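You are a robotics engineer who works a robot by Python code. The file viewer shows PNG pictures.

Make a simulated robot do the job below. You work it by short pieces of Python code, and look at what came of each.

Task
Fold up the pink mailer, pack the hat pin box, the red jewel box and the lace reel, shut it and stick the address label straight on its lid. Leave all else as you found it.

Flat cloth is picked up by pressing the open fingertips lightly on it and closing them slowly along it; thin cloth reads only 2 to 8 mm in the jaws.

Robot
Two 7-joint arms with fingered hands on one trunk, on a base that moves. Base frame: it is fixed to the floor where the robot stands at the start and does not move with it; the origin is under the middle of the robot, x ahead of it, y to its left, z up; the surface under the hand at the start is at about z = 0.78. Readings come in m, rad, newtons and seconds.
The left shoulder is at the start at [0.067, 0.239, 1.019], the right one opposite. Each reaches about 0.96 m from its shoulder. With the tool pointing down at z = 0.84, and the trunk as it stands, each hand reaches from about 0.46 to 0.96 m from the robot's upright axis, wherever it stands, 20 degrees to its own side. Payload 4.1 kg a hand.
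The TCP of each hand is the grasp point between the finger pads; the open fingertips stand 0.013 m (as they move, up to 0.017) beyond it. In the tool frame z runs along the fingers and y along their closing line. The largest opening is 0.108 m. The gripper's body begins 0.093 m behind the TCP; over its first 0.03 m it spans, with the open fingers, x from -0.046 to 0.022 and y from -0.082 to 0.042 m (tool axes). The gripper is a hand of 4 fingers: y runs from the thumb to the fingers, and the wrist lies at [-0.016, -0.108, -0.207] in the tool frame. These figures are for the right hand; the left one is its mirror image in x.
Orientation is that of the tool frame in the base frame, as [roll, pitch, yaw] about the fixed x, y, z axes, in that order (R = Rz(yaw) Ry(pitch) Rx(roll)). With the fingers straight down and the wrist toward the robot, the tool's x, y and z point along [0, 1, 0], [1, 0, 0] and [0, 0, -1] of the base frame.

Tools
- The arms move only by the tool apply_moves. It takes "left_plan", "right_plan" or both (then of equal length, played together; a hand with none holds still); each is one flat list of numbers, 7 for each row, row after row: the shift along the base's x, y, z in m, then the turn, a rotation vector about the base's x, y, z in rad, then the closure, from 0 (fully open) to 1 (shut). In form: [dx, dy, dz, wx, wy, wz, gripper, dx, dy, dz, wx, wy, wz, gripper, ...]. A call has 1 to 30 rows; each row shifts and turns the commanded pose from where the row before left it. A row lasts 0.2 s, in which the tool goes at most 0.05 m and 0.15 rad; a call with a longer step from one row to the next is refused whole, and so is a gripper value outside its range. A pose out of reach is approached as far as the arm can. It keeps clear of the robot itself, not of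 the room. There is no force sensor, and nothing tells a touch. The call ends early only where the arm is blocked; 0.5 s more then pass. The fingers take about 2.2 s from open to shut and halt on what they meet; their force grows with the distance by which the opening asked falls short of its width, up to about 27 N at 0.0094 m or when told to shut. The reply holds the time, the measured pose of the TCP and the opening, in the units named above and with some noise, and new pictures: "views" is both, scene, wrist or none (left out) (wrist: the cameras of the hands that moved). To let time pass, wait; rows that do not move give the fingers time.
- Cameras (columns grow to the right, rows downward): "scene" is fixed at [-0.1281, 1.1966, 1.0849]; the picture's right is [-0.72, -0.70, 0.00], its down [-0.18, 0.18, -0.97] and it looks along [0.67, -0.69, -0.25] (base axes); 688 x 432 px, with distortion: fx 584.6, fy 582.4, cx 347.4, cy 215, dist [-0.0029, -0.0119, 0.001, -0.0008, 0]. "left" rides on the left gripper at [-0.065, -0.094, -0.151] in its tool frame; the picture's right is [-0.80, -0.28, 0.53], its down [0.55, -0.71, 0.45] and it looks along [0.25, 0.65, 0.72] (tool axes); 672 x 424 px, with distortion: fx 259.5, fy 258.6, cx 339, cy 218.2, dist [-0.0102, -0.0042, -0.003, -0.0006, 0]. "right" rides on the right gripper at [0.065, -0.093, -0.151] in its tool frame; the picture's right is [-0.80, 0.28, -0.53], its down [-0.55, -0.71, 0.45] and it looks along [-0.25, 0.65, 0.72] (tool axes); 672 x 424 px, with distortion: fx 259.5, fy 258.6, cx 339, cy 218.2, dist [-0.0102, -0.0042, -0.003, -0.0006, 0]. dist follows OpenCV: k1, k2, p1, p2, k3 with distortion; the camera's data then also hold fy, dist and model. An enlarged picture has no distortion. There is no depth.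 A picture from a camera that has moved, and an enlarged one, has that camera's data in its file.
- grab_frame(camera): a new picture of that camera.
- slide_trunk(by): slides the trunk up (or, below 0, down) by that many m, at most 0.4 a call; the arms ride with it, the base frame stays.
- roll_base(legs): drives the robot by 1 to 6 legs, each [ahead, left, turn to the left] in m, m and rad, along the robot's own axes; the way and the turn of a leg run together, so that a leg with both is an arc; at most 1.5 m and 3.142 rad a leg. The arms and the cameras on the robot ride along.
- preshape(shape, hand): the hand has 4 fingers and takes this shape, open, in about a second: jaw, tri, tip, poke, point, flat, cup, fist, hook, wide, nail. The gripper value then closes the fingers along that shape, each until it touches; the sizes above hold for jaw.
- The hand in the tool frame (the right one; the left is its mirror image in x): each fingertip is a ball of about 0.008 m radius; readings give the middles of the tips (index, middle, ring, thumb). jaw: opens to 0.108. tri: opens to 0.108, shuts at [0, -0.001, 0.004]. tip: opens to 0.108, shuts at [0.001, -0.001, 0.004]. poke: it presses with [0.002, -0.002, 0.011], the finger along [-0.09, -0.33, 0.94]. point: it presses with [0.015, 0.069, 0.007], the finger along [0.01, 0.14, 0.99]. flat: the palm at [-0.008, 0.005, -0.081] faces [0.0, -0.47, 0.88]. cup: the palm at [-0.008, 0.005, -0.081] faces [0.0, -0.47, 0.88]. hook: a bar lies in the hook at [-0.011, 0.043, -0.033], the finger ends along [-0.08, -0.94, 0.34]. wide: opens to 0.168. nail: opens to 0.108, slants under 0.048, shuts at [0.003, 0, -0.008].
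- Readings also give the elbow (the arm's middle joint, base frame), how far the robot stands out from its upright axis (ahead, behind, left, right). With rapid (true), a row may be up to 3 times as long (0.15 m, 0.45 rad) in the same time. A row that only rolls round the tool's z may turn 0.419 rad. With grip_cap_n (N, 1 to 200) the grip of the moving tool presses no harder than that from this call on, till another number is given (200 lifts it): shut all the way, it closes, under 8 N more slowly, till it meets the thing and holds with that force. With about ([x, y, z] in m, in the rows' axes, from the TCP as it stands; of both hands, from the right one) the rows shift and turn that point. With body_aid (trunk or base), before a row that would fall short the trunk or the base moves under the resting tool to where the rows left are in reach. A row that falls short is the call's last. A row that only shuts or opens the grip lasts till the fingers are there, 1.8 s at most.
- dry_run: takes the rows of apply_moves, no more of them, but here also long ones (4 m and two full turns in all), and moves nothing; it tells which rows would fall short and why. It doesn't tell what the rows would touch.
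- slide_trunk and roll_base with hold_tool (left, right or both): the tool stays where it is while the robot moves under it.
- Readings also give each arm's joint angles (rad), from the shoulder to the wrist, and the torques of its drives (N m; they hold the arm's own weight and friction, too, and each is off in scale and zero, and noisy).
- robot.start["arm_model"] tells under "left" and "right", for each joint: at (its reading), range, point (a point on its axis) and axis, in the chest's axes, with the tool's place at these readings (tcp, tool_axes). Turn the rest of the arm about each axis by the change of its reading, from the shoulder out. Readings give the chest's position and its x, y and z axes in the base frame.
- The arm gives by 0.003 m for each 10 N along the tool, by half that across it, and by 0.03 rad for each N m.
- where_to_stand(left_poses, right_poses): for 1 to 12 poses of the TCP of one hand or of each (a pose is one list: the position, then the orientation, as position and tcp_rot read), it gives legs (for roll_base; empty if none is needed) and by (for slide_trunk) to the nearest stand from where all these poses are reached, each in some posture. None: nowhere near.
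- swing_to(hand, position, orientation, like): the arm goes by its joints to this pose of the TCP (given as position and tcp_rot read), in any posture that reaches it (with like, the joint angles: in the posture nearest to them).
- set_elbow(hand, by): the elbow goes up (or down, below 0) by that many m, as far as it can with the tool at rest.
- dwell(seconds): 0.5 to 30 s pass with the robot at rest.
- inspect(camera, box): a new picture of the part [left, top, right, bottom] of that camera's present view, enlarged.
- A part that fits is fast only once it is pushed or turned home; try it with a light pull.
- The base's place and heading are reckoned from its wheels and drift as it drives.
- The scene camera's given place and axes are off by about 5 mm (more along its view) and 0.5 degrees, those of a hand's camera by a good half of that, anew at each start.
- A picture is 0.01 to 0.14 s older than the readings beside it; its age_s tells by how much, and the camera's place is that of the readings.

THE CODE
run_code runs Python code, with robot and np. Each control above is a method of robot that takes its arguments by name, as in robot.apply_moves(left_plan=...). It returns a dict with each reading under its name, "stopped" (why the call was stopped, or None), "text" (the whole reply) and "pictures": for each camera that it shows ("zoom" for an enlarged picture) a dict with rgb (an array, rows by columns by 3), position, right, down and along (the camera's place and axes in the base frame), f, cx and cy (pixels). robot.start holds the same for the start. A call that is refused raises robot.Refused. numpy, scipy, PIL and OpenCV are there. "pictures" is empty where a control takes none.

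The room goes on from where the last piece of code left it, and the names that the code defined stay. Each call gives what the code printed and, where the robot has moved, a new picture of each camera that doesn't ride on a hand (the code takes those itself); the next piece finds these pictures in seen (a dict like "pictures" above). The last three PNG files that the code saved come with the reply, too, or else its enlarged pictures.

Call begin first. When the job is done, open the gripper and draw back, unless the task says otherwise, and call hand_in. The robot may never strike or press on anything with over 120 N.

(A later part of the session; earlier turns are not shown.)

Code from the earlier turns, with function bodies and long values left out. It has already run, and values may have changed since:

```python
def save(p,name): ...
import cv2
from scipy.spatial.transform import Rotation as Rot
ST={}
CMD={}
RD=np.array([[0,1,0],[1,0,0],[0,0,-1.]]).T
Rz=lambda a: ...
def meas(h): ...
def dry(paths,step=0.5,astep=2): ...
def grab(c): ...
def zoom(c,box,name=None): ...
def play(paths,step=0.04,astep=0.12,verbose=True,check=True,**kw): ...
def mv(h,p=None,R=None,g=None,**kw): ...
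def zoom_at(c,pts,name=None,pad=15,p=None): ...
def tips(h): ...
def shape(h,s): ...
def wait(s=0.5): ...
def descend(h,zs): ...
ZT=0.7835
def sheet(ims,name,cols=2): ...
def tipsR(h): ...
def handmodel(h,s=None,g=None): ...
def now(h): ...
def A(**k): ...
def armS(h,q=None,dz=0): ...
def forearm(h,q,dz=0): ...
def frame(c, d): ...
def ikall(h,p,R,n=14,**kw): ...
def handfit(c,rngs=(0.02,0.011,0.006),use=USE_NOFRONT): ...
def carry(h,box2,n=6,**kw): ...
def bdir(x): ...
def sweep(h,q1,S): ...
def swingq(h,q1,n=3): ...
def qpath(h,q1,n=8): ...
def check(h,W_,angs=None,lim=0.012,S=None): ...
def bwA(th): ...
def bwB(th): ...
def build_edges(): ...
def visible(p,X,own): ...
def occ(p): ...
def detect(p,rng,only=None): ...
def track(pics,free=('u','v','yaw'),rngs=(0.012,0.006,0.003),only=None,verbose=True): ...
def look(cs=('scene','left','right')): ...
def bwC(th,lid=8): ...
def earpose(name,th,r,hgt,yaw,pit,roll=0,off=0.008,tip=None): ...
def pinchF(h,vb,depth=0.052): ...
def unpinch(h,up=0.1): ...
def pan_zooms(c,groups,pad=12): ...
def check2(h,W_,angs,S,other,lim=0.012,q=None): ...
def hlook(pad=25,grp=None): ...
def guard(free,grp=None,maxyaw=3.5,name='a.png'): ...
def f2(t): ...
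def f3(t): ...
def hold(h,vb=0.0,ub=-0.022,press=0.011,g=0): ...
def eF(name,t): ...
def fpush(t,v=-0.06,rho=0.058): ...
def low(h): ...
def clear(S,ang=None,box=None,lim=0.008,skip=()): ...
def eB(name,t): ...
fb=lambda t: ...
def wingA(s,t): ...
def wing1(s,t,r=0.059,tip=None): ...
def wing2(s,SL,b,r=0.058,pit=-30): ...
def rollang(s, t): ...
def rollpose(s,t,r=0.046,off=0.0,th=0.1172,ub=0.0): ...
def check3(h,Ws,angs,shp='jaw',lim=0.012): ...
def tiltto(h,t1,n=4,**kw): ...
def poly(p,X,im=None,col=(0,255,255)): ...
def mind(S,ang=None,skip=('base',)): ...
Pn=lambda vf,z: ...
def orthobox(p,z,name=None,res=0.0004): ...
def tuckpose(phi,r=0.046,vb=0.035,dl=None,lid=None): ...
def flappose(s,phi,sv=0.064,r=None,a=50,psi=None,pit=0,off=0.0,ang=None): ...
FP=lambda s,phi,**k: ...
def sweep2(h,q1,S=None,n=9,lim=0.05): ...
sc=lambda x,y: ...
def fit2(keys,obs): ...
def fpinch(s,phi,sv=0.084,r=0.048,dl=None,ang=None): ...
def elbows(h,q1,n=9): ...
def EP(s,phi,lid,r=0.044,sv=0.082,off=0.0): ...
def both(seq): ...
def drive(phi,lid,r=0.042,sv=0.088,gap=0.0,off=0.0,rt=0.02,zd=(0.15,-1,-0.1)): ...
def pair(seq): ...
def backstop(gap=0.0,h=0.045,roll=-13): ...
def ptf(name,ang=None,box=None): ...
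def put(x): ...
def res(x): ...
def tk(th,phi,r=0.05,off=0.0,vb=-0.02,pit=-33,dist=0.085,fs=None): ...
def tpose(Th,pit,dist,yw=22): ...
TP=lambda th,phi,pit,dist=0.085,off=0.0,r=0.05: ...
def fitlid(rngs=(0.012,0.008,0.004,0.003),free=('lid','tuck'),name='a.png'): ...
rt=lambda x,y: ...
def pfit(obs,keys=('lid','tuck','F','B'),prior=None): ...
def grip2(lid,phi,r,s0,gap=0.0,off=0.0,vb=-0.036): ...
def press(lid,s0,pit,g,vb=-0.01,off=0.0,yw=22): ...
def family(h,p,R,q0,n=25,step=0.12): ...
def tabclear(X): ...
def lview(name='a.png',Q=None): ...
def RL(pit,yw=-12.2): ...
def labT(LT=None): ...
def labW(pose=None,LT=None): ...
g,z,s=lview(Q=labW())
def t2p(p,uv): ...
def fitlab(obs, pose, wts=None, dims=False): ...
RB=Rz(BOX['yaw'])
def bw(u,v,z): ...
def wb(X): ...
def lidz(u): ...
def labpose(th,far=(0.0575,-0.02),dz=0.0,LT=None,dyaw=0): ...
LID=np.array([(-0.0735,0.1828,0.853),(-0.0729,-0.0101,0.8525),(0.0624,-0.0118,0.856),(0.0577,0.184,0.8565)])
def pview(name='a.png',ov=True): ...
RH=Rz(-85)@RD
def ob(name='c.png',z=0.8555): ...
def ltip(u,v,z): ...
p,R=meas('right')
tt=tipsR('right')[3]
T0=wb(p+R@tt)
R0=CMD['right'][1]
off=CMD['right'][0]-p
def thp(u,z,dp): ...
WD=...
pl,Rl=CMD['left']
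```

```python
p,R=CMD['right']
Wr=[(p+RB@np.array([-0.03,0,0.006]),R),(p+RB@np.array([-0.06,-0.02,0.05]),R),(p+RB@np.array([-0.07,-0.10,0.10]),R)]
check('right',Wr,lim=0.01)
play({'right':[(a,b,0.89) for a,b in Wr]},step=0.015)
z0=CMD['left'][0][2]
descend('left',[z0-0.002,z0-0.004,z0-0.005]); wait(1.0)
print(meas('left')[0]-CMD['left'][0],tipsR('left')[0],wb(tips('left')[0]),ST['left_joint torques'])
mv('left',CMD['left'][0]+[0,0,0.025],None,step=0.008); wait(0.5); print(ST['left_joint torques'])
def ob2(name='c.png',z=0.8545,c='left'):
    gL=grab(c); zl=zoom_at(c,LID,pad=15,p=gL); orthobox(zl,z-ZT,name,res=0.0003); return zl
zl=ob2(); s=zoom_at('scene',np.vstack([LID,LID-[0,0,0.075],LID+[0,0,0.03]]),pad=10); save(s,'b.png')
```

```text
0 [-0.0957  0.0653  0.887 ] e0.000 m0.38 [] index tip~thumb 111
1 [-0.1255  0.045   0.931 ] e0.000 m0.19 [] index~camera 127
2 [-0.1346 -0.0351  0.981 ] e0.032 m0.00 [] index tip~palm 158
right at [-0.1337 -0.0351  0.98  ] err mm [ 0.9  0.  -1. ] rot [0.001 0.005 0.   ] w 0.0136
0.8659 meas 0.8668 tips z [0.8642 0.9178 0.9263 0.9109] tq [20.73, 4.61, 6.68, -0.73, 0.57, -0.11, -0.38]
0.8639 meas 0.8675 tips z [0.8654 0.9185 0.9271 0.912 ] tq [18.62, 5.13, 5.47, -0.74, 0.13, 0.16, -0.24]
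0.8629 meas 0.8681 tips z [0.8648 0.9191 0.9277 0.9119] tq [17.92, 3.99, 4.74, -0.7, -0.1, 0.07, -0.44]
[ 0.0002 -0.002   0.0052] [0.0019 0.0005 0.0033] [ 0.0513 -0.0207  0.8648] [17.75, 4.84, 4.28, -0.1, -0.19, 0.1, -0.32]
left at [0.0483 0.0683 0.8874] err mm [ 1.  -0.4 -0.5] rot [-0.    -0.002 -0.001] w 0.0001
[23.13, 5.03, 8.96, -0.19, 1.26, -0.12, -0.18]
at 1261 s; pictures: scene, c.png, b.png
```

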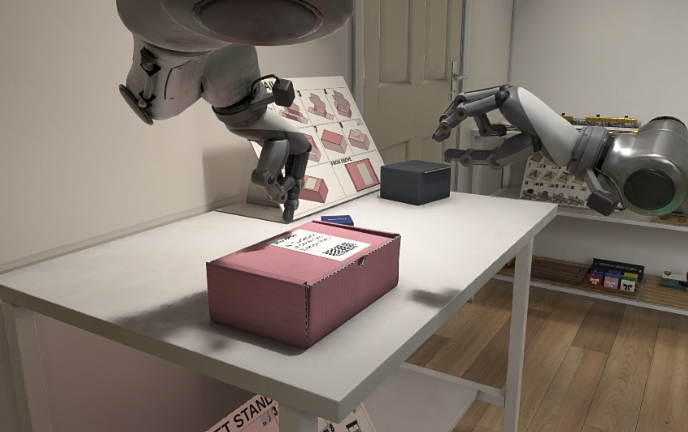

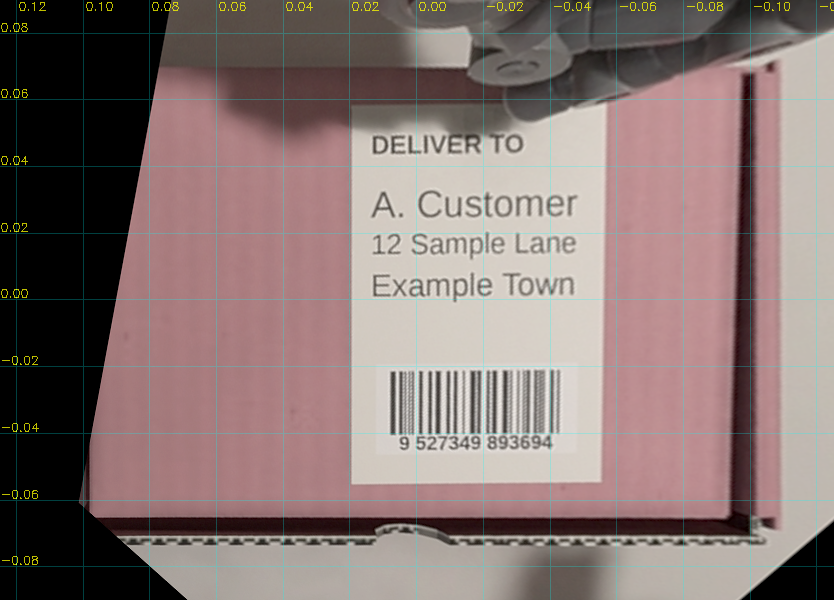

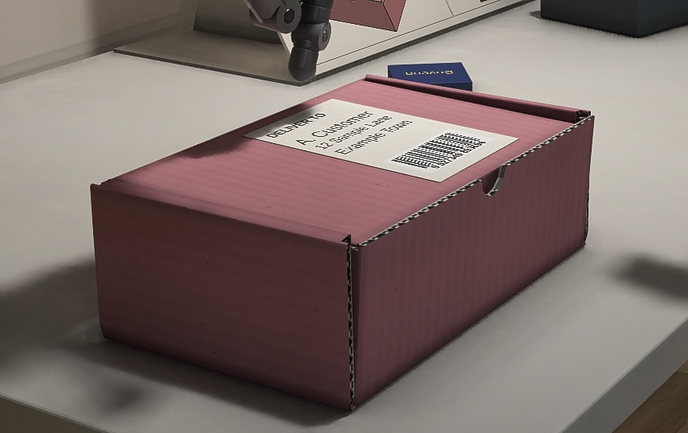

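```python
def pressat(u,v,d=0.0045,hold=1.0):
    zc=lidz(u)+0.0085
    play({'left':[(ltip(u,v,zc+0.012),RH,0.0)]},step=0.02,verbose=False); wait(0.5); t0=np.array(ST['left_joint torques'])
    play({'left':[(ltip(u,v,zc+0.002),RH,0.0)]},step=0.005,verbose=False)
    play({'left':[(ltip(u,v,zc-d),RH,0.0)]},step=0.002,verbose=False); wait(hold)
    t1=np.array(ST['left_joint torques'])
    print((u,v),'dev',np.round((meas('left')[0]-CMD['left'][0])*1e3,1),'tip',wb(tips('left')[0]),'lidz %.4f'%lidz(u),'dtq',np.round(t1-t0,1))
    s=zoom_at('scene',np.vstack([LID,LID-[0,0,0.075],LID+[0,0,0.03]]),pad=10)
    play({'left':[(ltip(u,v,zc+0.012),RH,0.0)]},step=0.006,verbose=False); return s['rgb']
ims=[pressat(0.0,-0.018),pressat(-0.044,-0.018)]
wait(0.5); s=zoom_at('scene',np.vstack([LID,LID-[0,0,0.075],LID+[0,0,0.03]]),pad=10)
sheet(ims+[s['rgb'],grab('left')['rgb']],'a.png')
```

```text
(0.0, -0.018) dev [ 0.3 -1.8  4.1] tip [ 0.0006 -0.0189  0.8621] lidz 0.8546 dtq [-4.7  0.  -4.8  0.8 -1.2  0.3 -0.2]
(-0.044, -0.018) dev [ 0.2 -2.1  3.3] tip [-0.0442 -0.0174  0.8603] lidz 0.8534 dtq [-3.1 -0.7 -2.9 -0.7 -0.9 -0.  -0.1]
at 1273 s; pictures: scene, a.png
```

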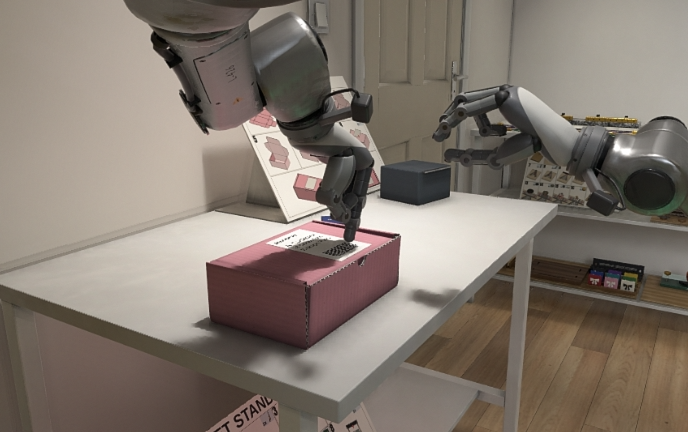

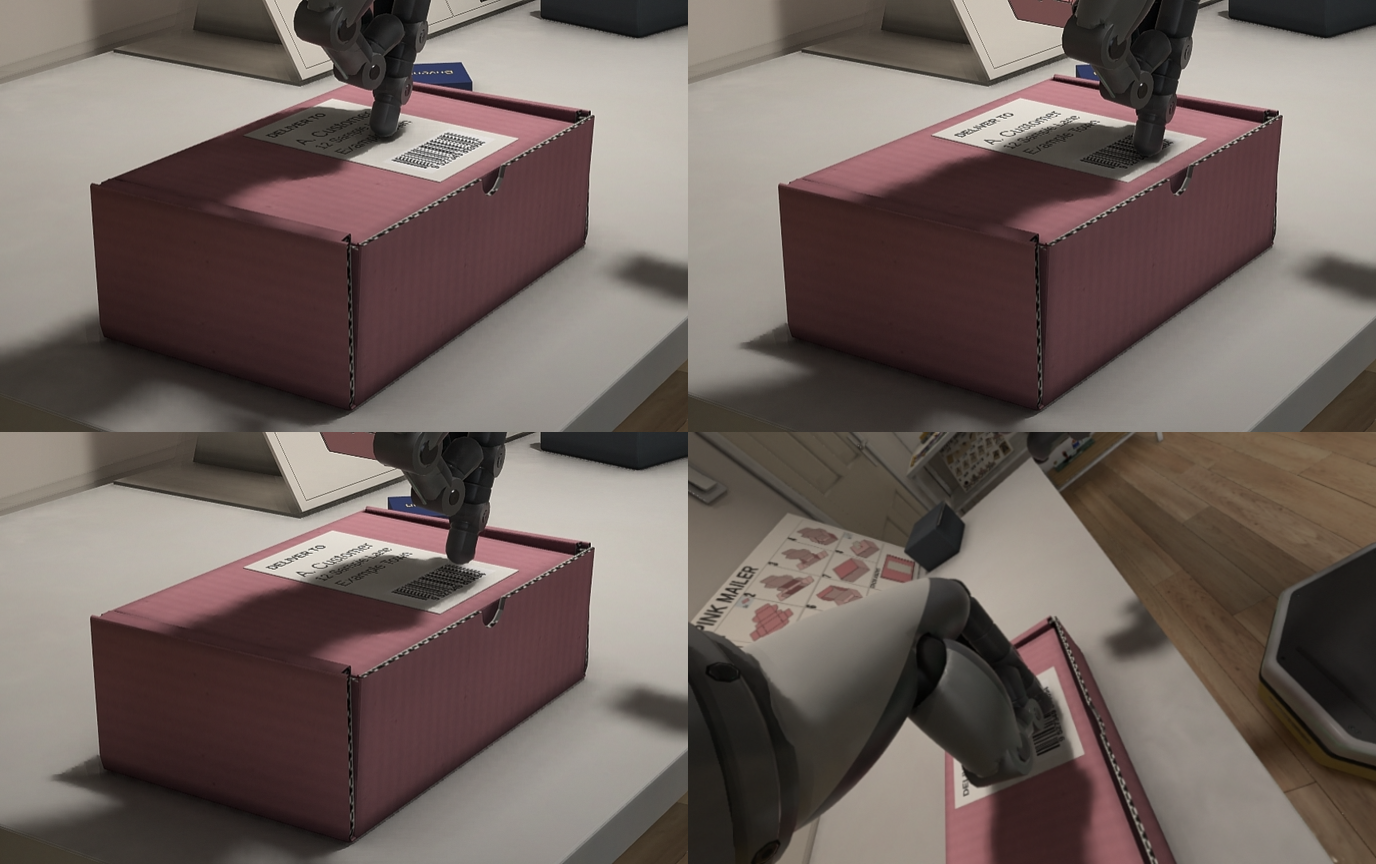

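```python
pts=[(-0.046,0.009),(-0.046,-0.045),(-0.023,-0.045),(-0.023,-0.018),(-0.023,0.009),(0.0,0.009),(0.0,-0.045),(0.024,-0.045),(0.024,-0.018),(0.024,0.009),(0.047,0.009),(0.047,-0.045)]
ims=[pressat(u,v,d=0.0055,hold=0.8) for u,v in pts]
ims.append(pressat(0.0,-0.018,d=0.0075,hold=2.0))
play({'left':[(ltip(0.0,-0.018,0.90),RH,0.0),(ltip(0.07,0.0,0.95),RH,0.0)]},step=0.02); wait(0.5)
zl=ob2(); s=zoom_at('scene',np.vstack([LID,LID-[0,0,0.075],LID+[0,0,0.03]]),pad=10)
sheet([ims[0],ims[-1],s['rgb'],zl['rgb']],'a.png')
```

```text
(-0.046, 0.009) dev [-0.2 -1.8  3.8] tip [-0.0468  0.0104  0.8601] lidz 0.8533 dtq [-3.7  0.3 -4.   0.  -1.3  0.3 -0.4]
(-0.046, -0.045) dev [ 1.5 -2.5  3. ] tip [-0.0449 -0.0461  0.8587] lidz 0.8533 dtq [-5.4 -1.4 -4.8  1.  -1.1  0.8 -0. ]
(-0.023, -0.045) dev [ 0.  -1.6  4. ] tip [-0.0228 -0.0455  0.8611] lidz 0.8540 dtq [-5.4 -1.5 -4.6 -0.7 -1.6  0.1 -0.4]
(-0.023, -0.018) dev [-0.7 -3.1  4.4] tip [-0.024  -0.0192  0.861 ] lidz 0.8540 dtq [-6.  -0.5 -3.9 -0.2 -1.5  0.4 -0.3]
(-0.023, 0.009) dev [ 1.7 -3.5  5. ] tip [-0.021   0.0081  0.8629] lidz 0.8540 dtq [-6.8  0.1 -5.3 -0.5 -2.   0.4 -0.3]
(0.0, 0.009) dev [-0.4 -3.8  4.4] tip [0.0001 0.0067 0.8619] lidz 0.8546 dtq [-6.6 -1.  -5.2 -0.3 -1.6  0.3 -0.3]
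(0.0, -0.045) dev [-0.5 -2.6  4.4] tip [ 0.0002 -0.0462  0.8615] lidz 0.8546 dtq [-7.8 -0.8 -6.9 -0.2 -2.   0.7 -0.3]
(0.024, -0.045) dev [ 1.  -3.6  4.9] tip [ 0.0254 -0.0446  0.864 ] lidz 0.8553 dtq [-6.5 -0.8 -6.  -0.2 -1.9  0.9 -0.3]
(0.024, -0.018) dev [ 1.  -3.4  3.8] tip [ 0.0244 -0.0202  0.8619] lidz 0.8553 dtq [-8.3 -0.7 -6.5  0.5 -1.9  0.7 -0.3]
(0.024, 0.009) dev [-0.9 -3.7  3.7] tip [0.0226 0.0084 0.8626] lidz 0.8553 dtq [-8.  -0.6 -5.4  0.2 -1.9  0.4 -0.3]
(0.047, 0.009) dev [ 0.5 -3.8  4.8] tip [0.0471 0.0071 0.8634] lidz 0.8559 dtq [-7.4 -1.5 -4.7 -0.9 -1.8  0.1 -0.5]
(0.047, -0.045) dev [-1.2 -4.1  4.3] tip [ 0.0462 -0.0466  0.864 ] lidz 0.8559 dtq [-7.7 -1.4 -6.6 -1.3 -2.4  0.2 -0.4]
(0.0, -0.018) dev [ 1.1 -2.3  6.7] tip [ 0.001  -0.0191  0.8616] lidz 0.8546 dtq [-8.4 -1.7 -7.5  0.1 -2.3  0.4 -0.4]
left at [0.068  0.0868 0.9491] err mm [ 0.9 -1.2 -3.8] rot [-0.003 -0.001 -0.002] w 0.0001
at 1344 s; pictures: scene, c.png, a.png
```

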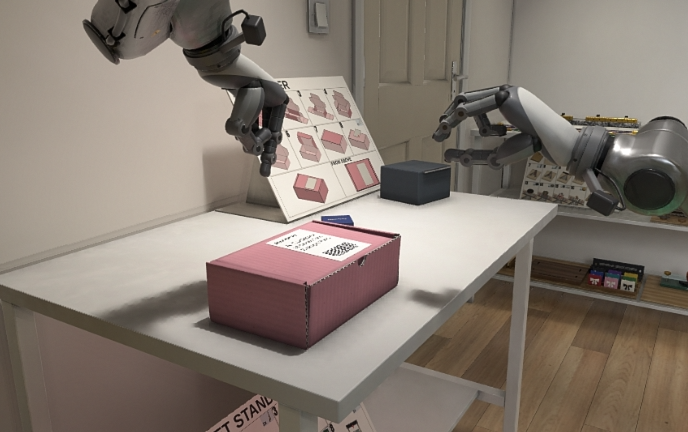

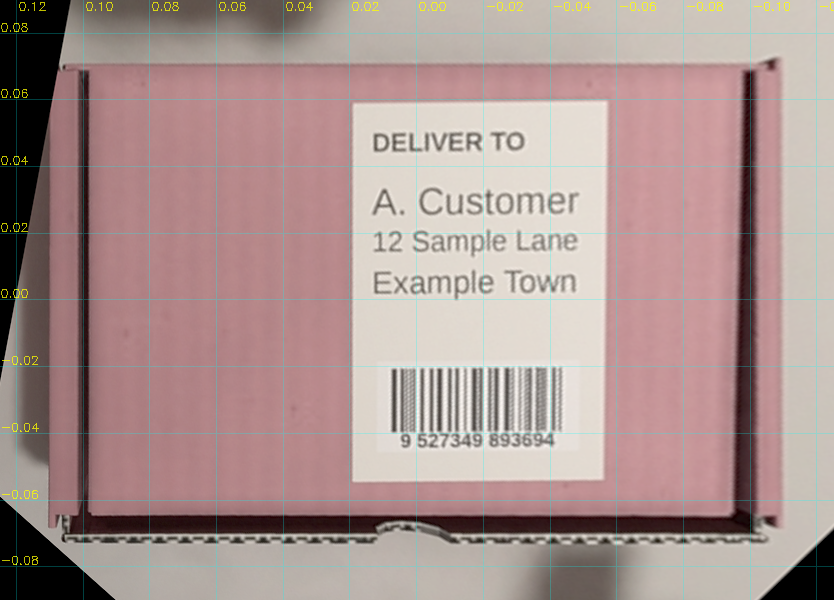

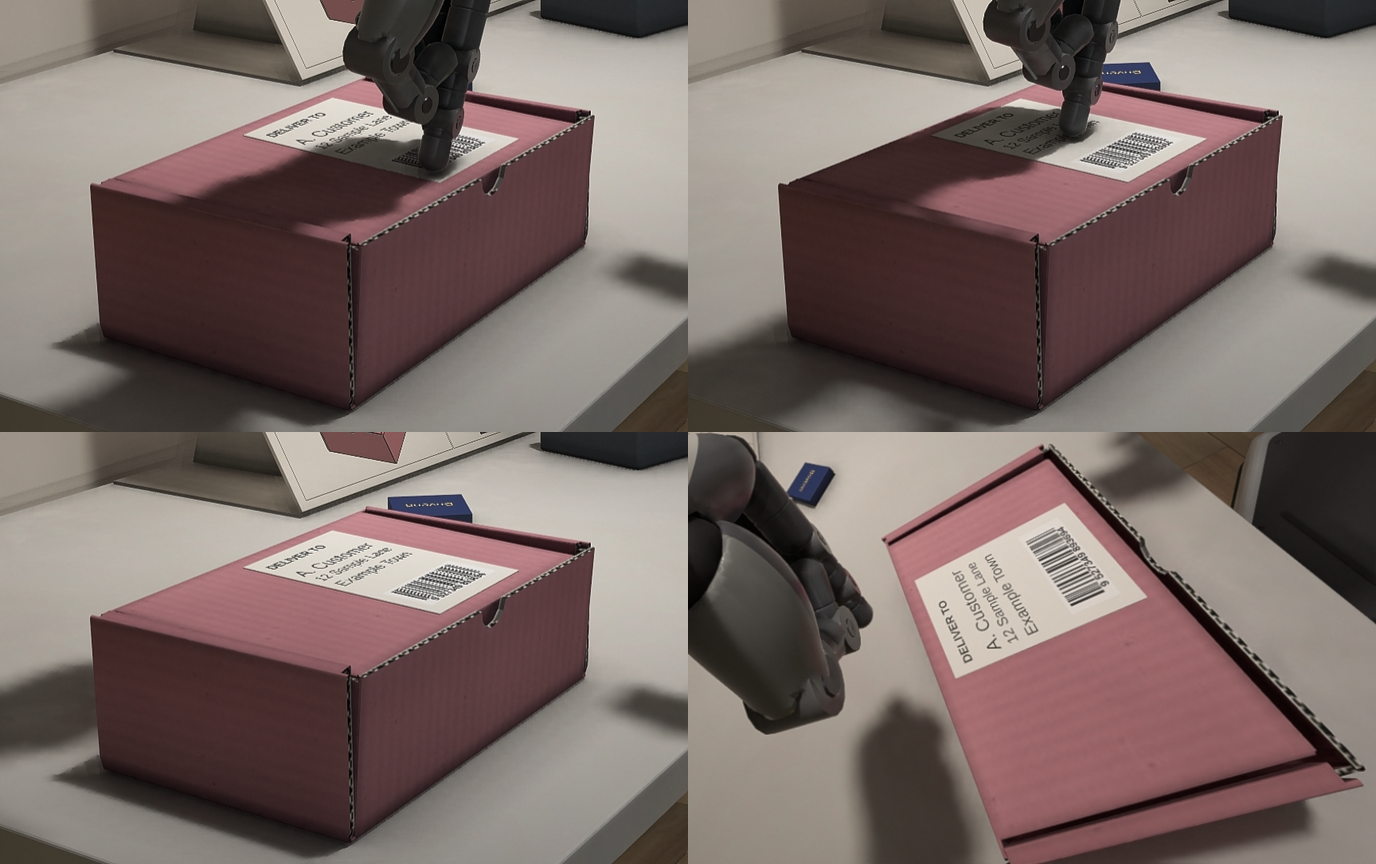

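```python
PV=ltip(0.07,0.0,0.95)
def sview(): return zoom('scene',[200,205,410,355])
s0=sview()
zc=lidz(0)+0.0085
play({'left':[(ltip(0.0,-0.030,0.90),RH,0.0),(ltip(0.0,-0.030,zc+0.004),RH,0.0)]},step=0.015,verbose=False); wait(0.5); t0=np.array(ST['left_joint torques'])
play({'left':[(ltip(0.0,-0.030,zc-0.003),RH,0.0)]},step=0.002,verbose=False); wait(0.5); print(wb(tips('left')[0]),np.round(np.array(ST['left_joint torques'])-t0,1))
play({'left':[(ltip(0.0,-0.020,zc-0.003),RH,0.0)]},step=0.002,verbose=False); wait(0.5); print(wb(tips('left')[0]),np.round(np.array(ST['left_joint torques'])-t0,1),tipsR('left')[0])
s1=sview()
play({'left':[(ltip(0.0,-0.020,zc+0.012),RH,0.0)]},step=0.005,verbose=False)
play({'left':[(ltip(0.0,-0.018,0.90),RH,0.0),(PV,RH,0.0)]},step=0.02); wait(0.5)
s2=sview(); zl=ob2()
d=cv2.absdiff(s0['rgb'],s2['rgb'])
sheet([s0['rgb'],s1['rgb'],s2['rgb'],np.clip(d.astype(int)*3,0,255).astype(np.uint8)],'a.png')
```

```text
[-0.0001 -0.0331  0.8634] [-5.8 -0.1 -5.4 -0.6 -1.8  0.6 -0.2]
[ 0.0005 -0.0253  0.8621] [-6.9  0.6 -6.4 -1.  -2.1  0.8 -0.4] [0.0021 0.0015 0.0041]
left at [0.067  0.0845 0.9481] err mm [-0.1 -3.4 -4.8] rot [-0.004  0.001 -0.004] w 0.0001
at 1354 s; pictures: scene, c.png, a.png
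```

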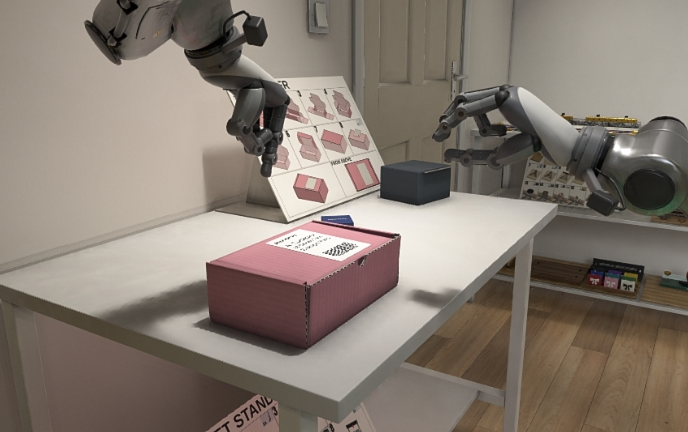

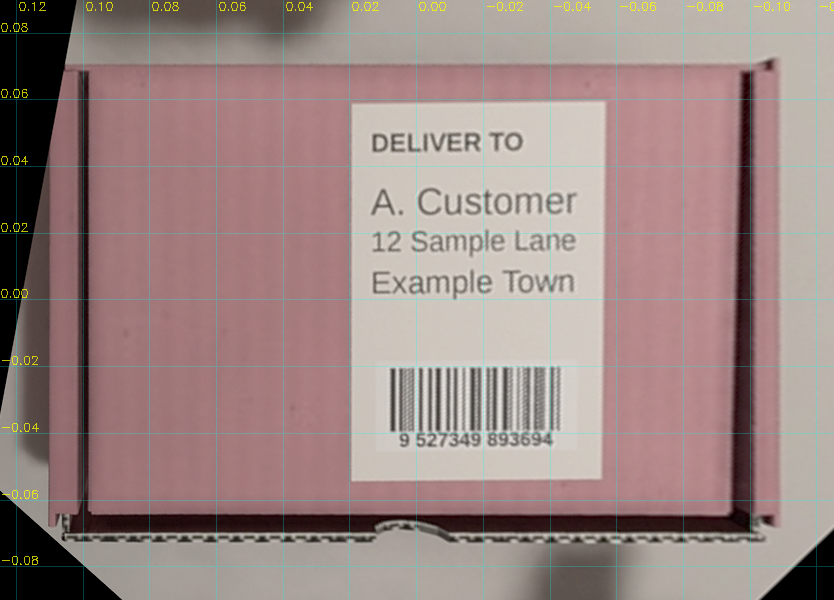

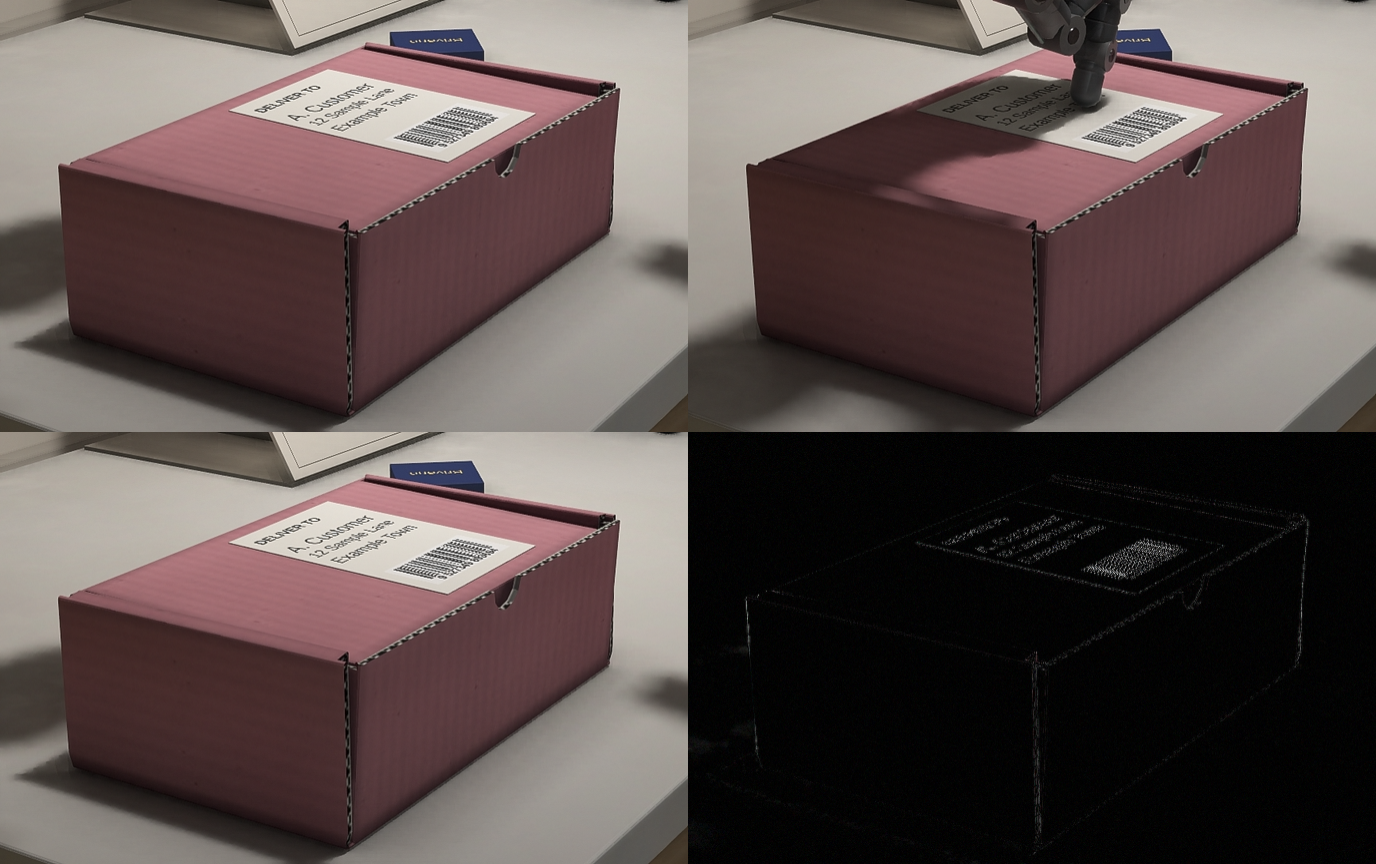

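```python
play({'left':[(np.array([0.05,0.12,1.03]),RH,0.0),(np.array([-0.04,0.27,1.07]),Rz(-60)@RD,0.0)]},step=0.03)
shape('left','jaw')
p,R=CMD['right']; Rn=RL(-55,-5)
Wr=[(np.array([-0.13,-0.20,1.02]),Rn)]
check('right',Wr); print(dry({'right':[(a,b,0.0) for a,b in Wr]}))
play({'right':[(a,b,0.0) for a,b in Wr]},step=0.025,astep=0.06); shape('right','jaw')
wait(10)
print(ST['left_grip_width'],ST['right_grip_width'],meas('left')[0],meas('right')[0])
g=grab('scene'); st=robot.start['pictures']['scene']['rgb']; s3=sview()
sheet([st,g['rgb'],s3['rgb'],np.clip(cv2.absdiff(st,g['rgb']).astype(int)*2,0,255).astype(np.uint8)],'a.png')
sheet([grab('left')['rgb'],grab('right')['rgb'],np.clip(cv2.absdiff(s2['rgb'],s3['rgb']).astype(int)*3,0,255).astype(np.uint8)],'b.png')
```

```text
left at [-0.0393  0.2692  1.067 ] err mm [ 0.7 -0.8 -3. ] rot [-0.001 -0.004  0.004] w 0.0001
0 [-0.13 -0.2   1.02] e0.158 m0.00 [] index~index 400
right hand would fall short: row 1 (row 1: joint 4, 7 at its end (1 is at the shoulder); short by 0.16 m and 0.279 rad; the last pose is in reach with the trunk moved by 0.05 m; with body_aid the robot looks for a place from which the rows are in reach)
Traceback (most recent call last):
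  File "code240", line 6, in <module>
    play({'right':[(a,b,0.0) for a,b in Wr]},step=0.025,astep=0.06); shape('right','jaw')
    ~~~~^^^^^^^^^^^^^^^^^^^^^^^^^^^^^^^^^^^^^^^^^^^^^^^^^^^^^^^^^^^
  File "code16", line 9, in play
    if 'every row is in reach' not in t: raise Halt('dry run: '+t[:500])
                                         ^^^^^^^^^^^^^^^^^^^^^^^^^^^^^^^
Halt: dry run: right hand would fall short: row 1, 2, 3, 4, 5, 6, 7 (row 1: joint 4, 7 at its end (1 is at the shoulder); short by 0.013 m and 0.017 rad; the last pose is in reach with the trunk moved by 0.05 m; with body_aid the robot looks for a place from which the rows are in reach)
right fingertips at the last pose, as now bent (base frame): [[0.341, 0.429, 1.029], [0.343, 0.41, 1.028], [0.282, 0.384, 1.047], [0.326, 0.417, 1.006]]
at 1358 s; pictures: scene
```

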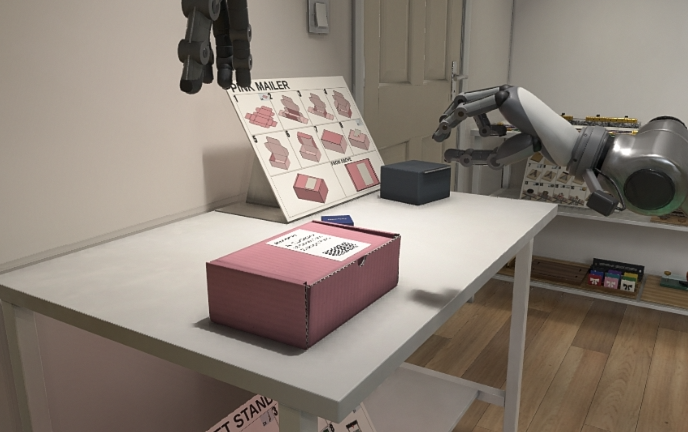

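```python
mv('right',None,None,0.0,check=False); shape('right','jaw')
wait(10)
print(ST['left_grip_width'],ST['right_grip_width'],meas('left')[0],meas('right')[0]); print(clear(now('right'),lim=0.07),clear(now('left'),lim=0.07),tabclear(np.vstack([now('right'),forearm('right',None)])))
g=grab('scene'); st=robot.start['pictures']['scene']['rgb']; s3=sview()
sheet([st,g['rgb'],s3['rgb'],np.clip(cv2.absdiff(st,g['rgb']).astype(int)*2,0,255).astype(np.uint8)],'a.png')
sheet([grab('left')['rgb'],grab('right')['rgb'],np.clip(cv2.absdiff(s2['rgb'],s3['rgb']).astype(int)*3,0,255).astype(np.uint8)],'b.png')
```

```text
right at [-0.1329 -0.0344  0.98  ] err mm [ 1.7  0.7 -1. ] rot [ 0.002  0.002 -0.002] w 0.1044
0.1051 0.1044 [-0.0416  0.2701  1.068 ] [-0.1329 -0.0344  0.9799]
[] [] 0.13595782585111993
at 1371 s; pictures: scene, a.png, b.png
```

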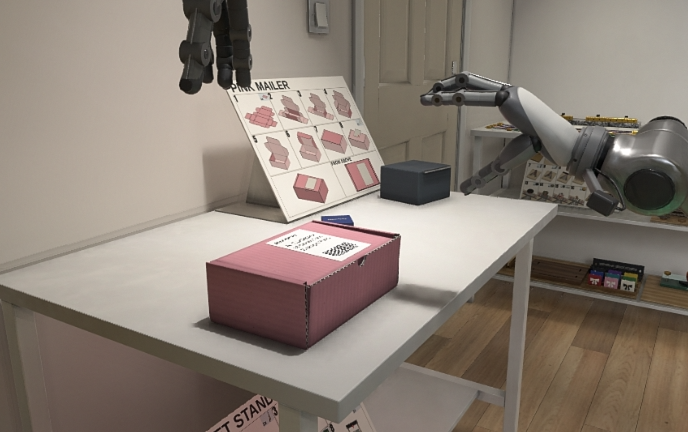

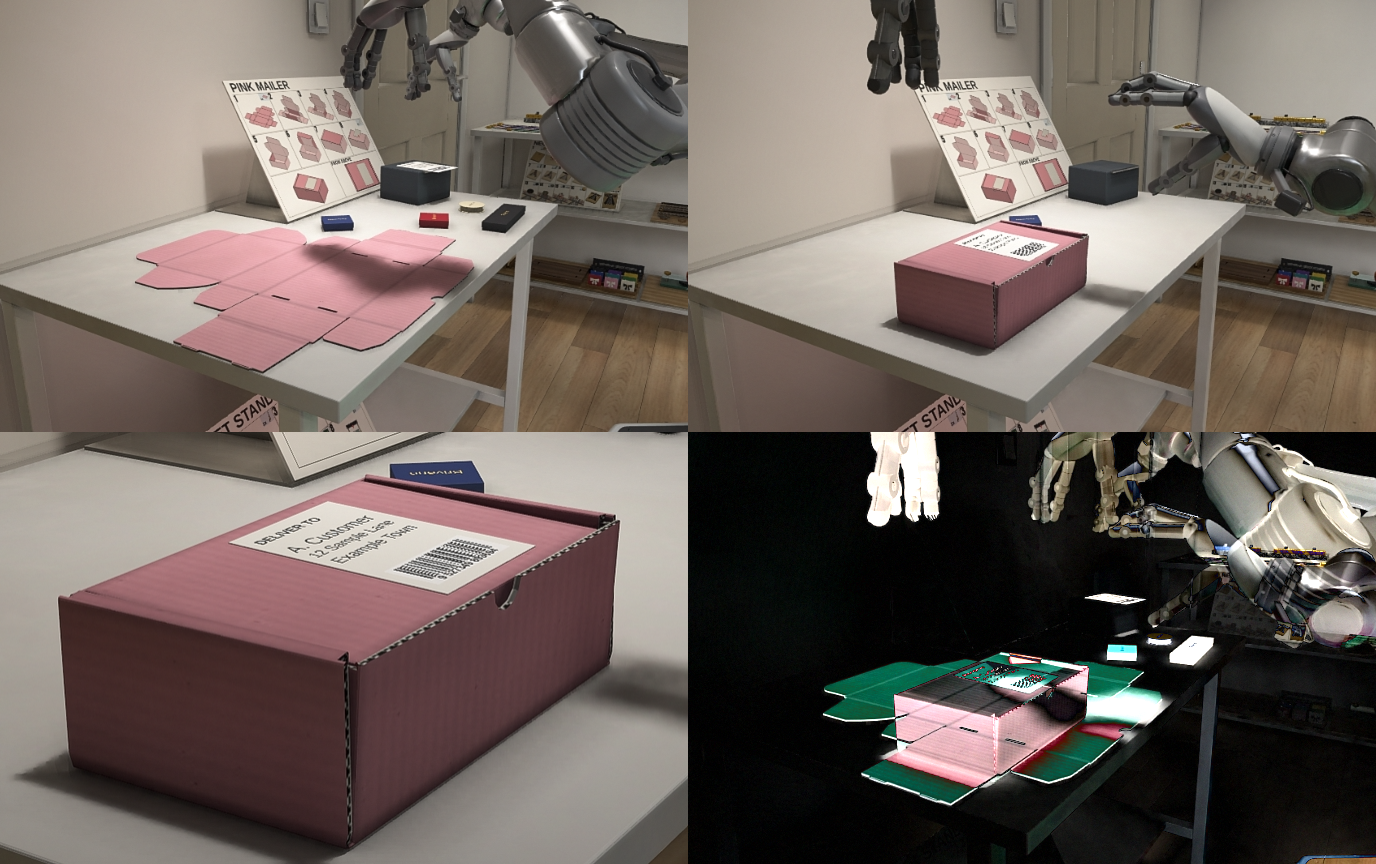

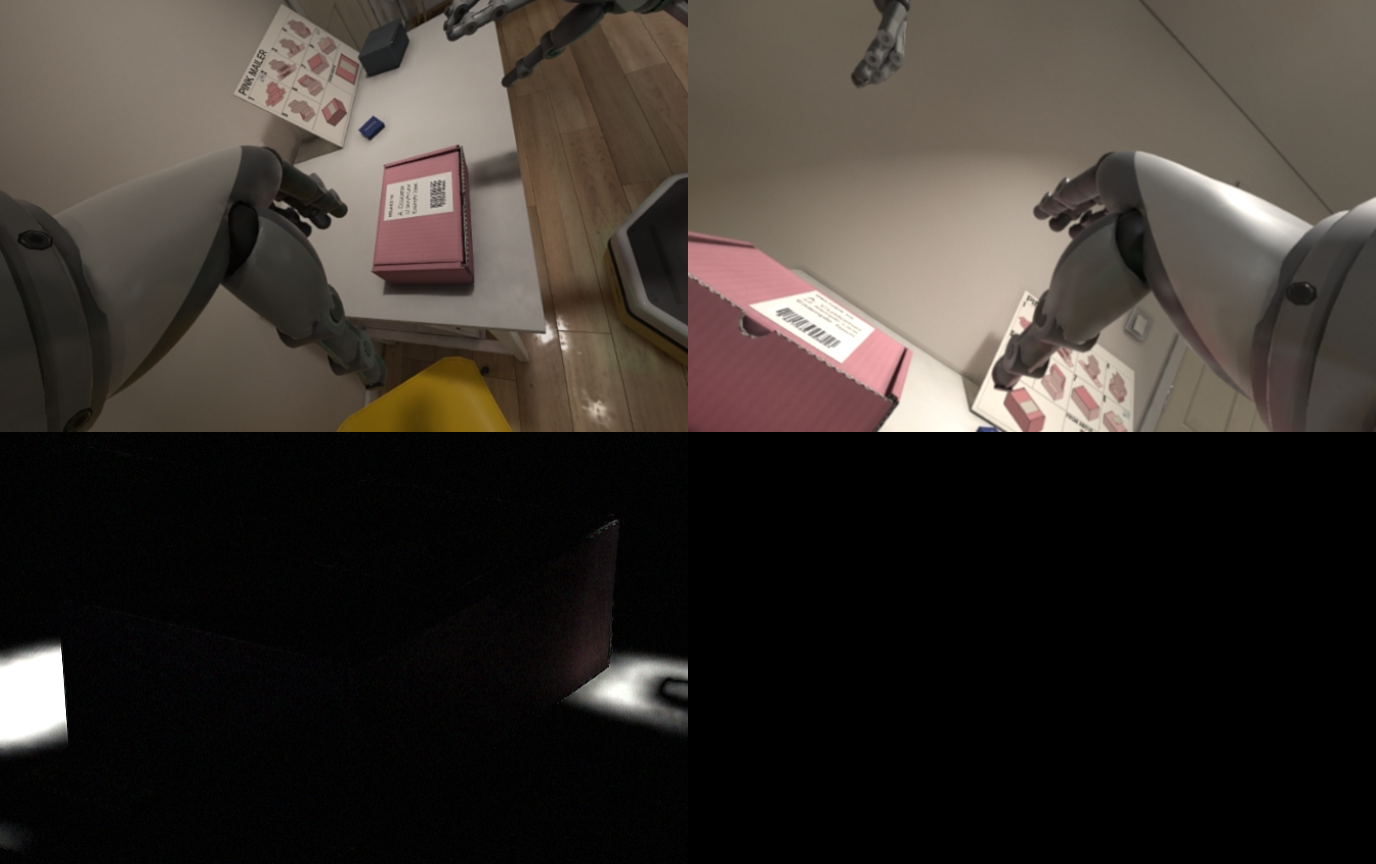

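Request:
hand_in()

```text
Handed in.
```

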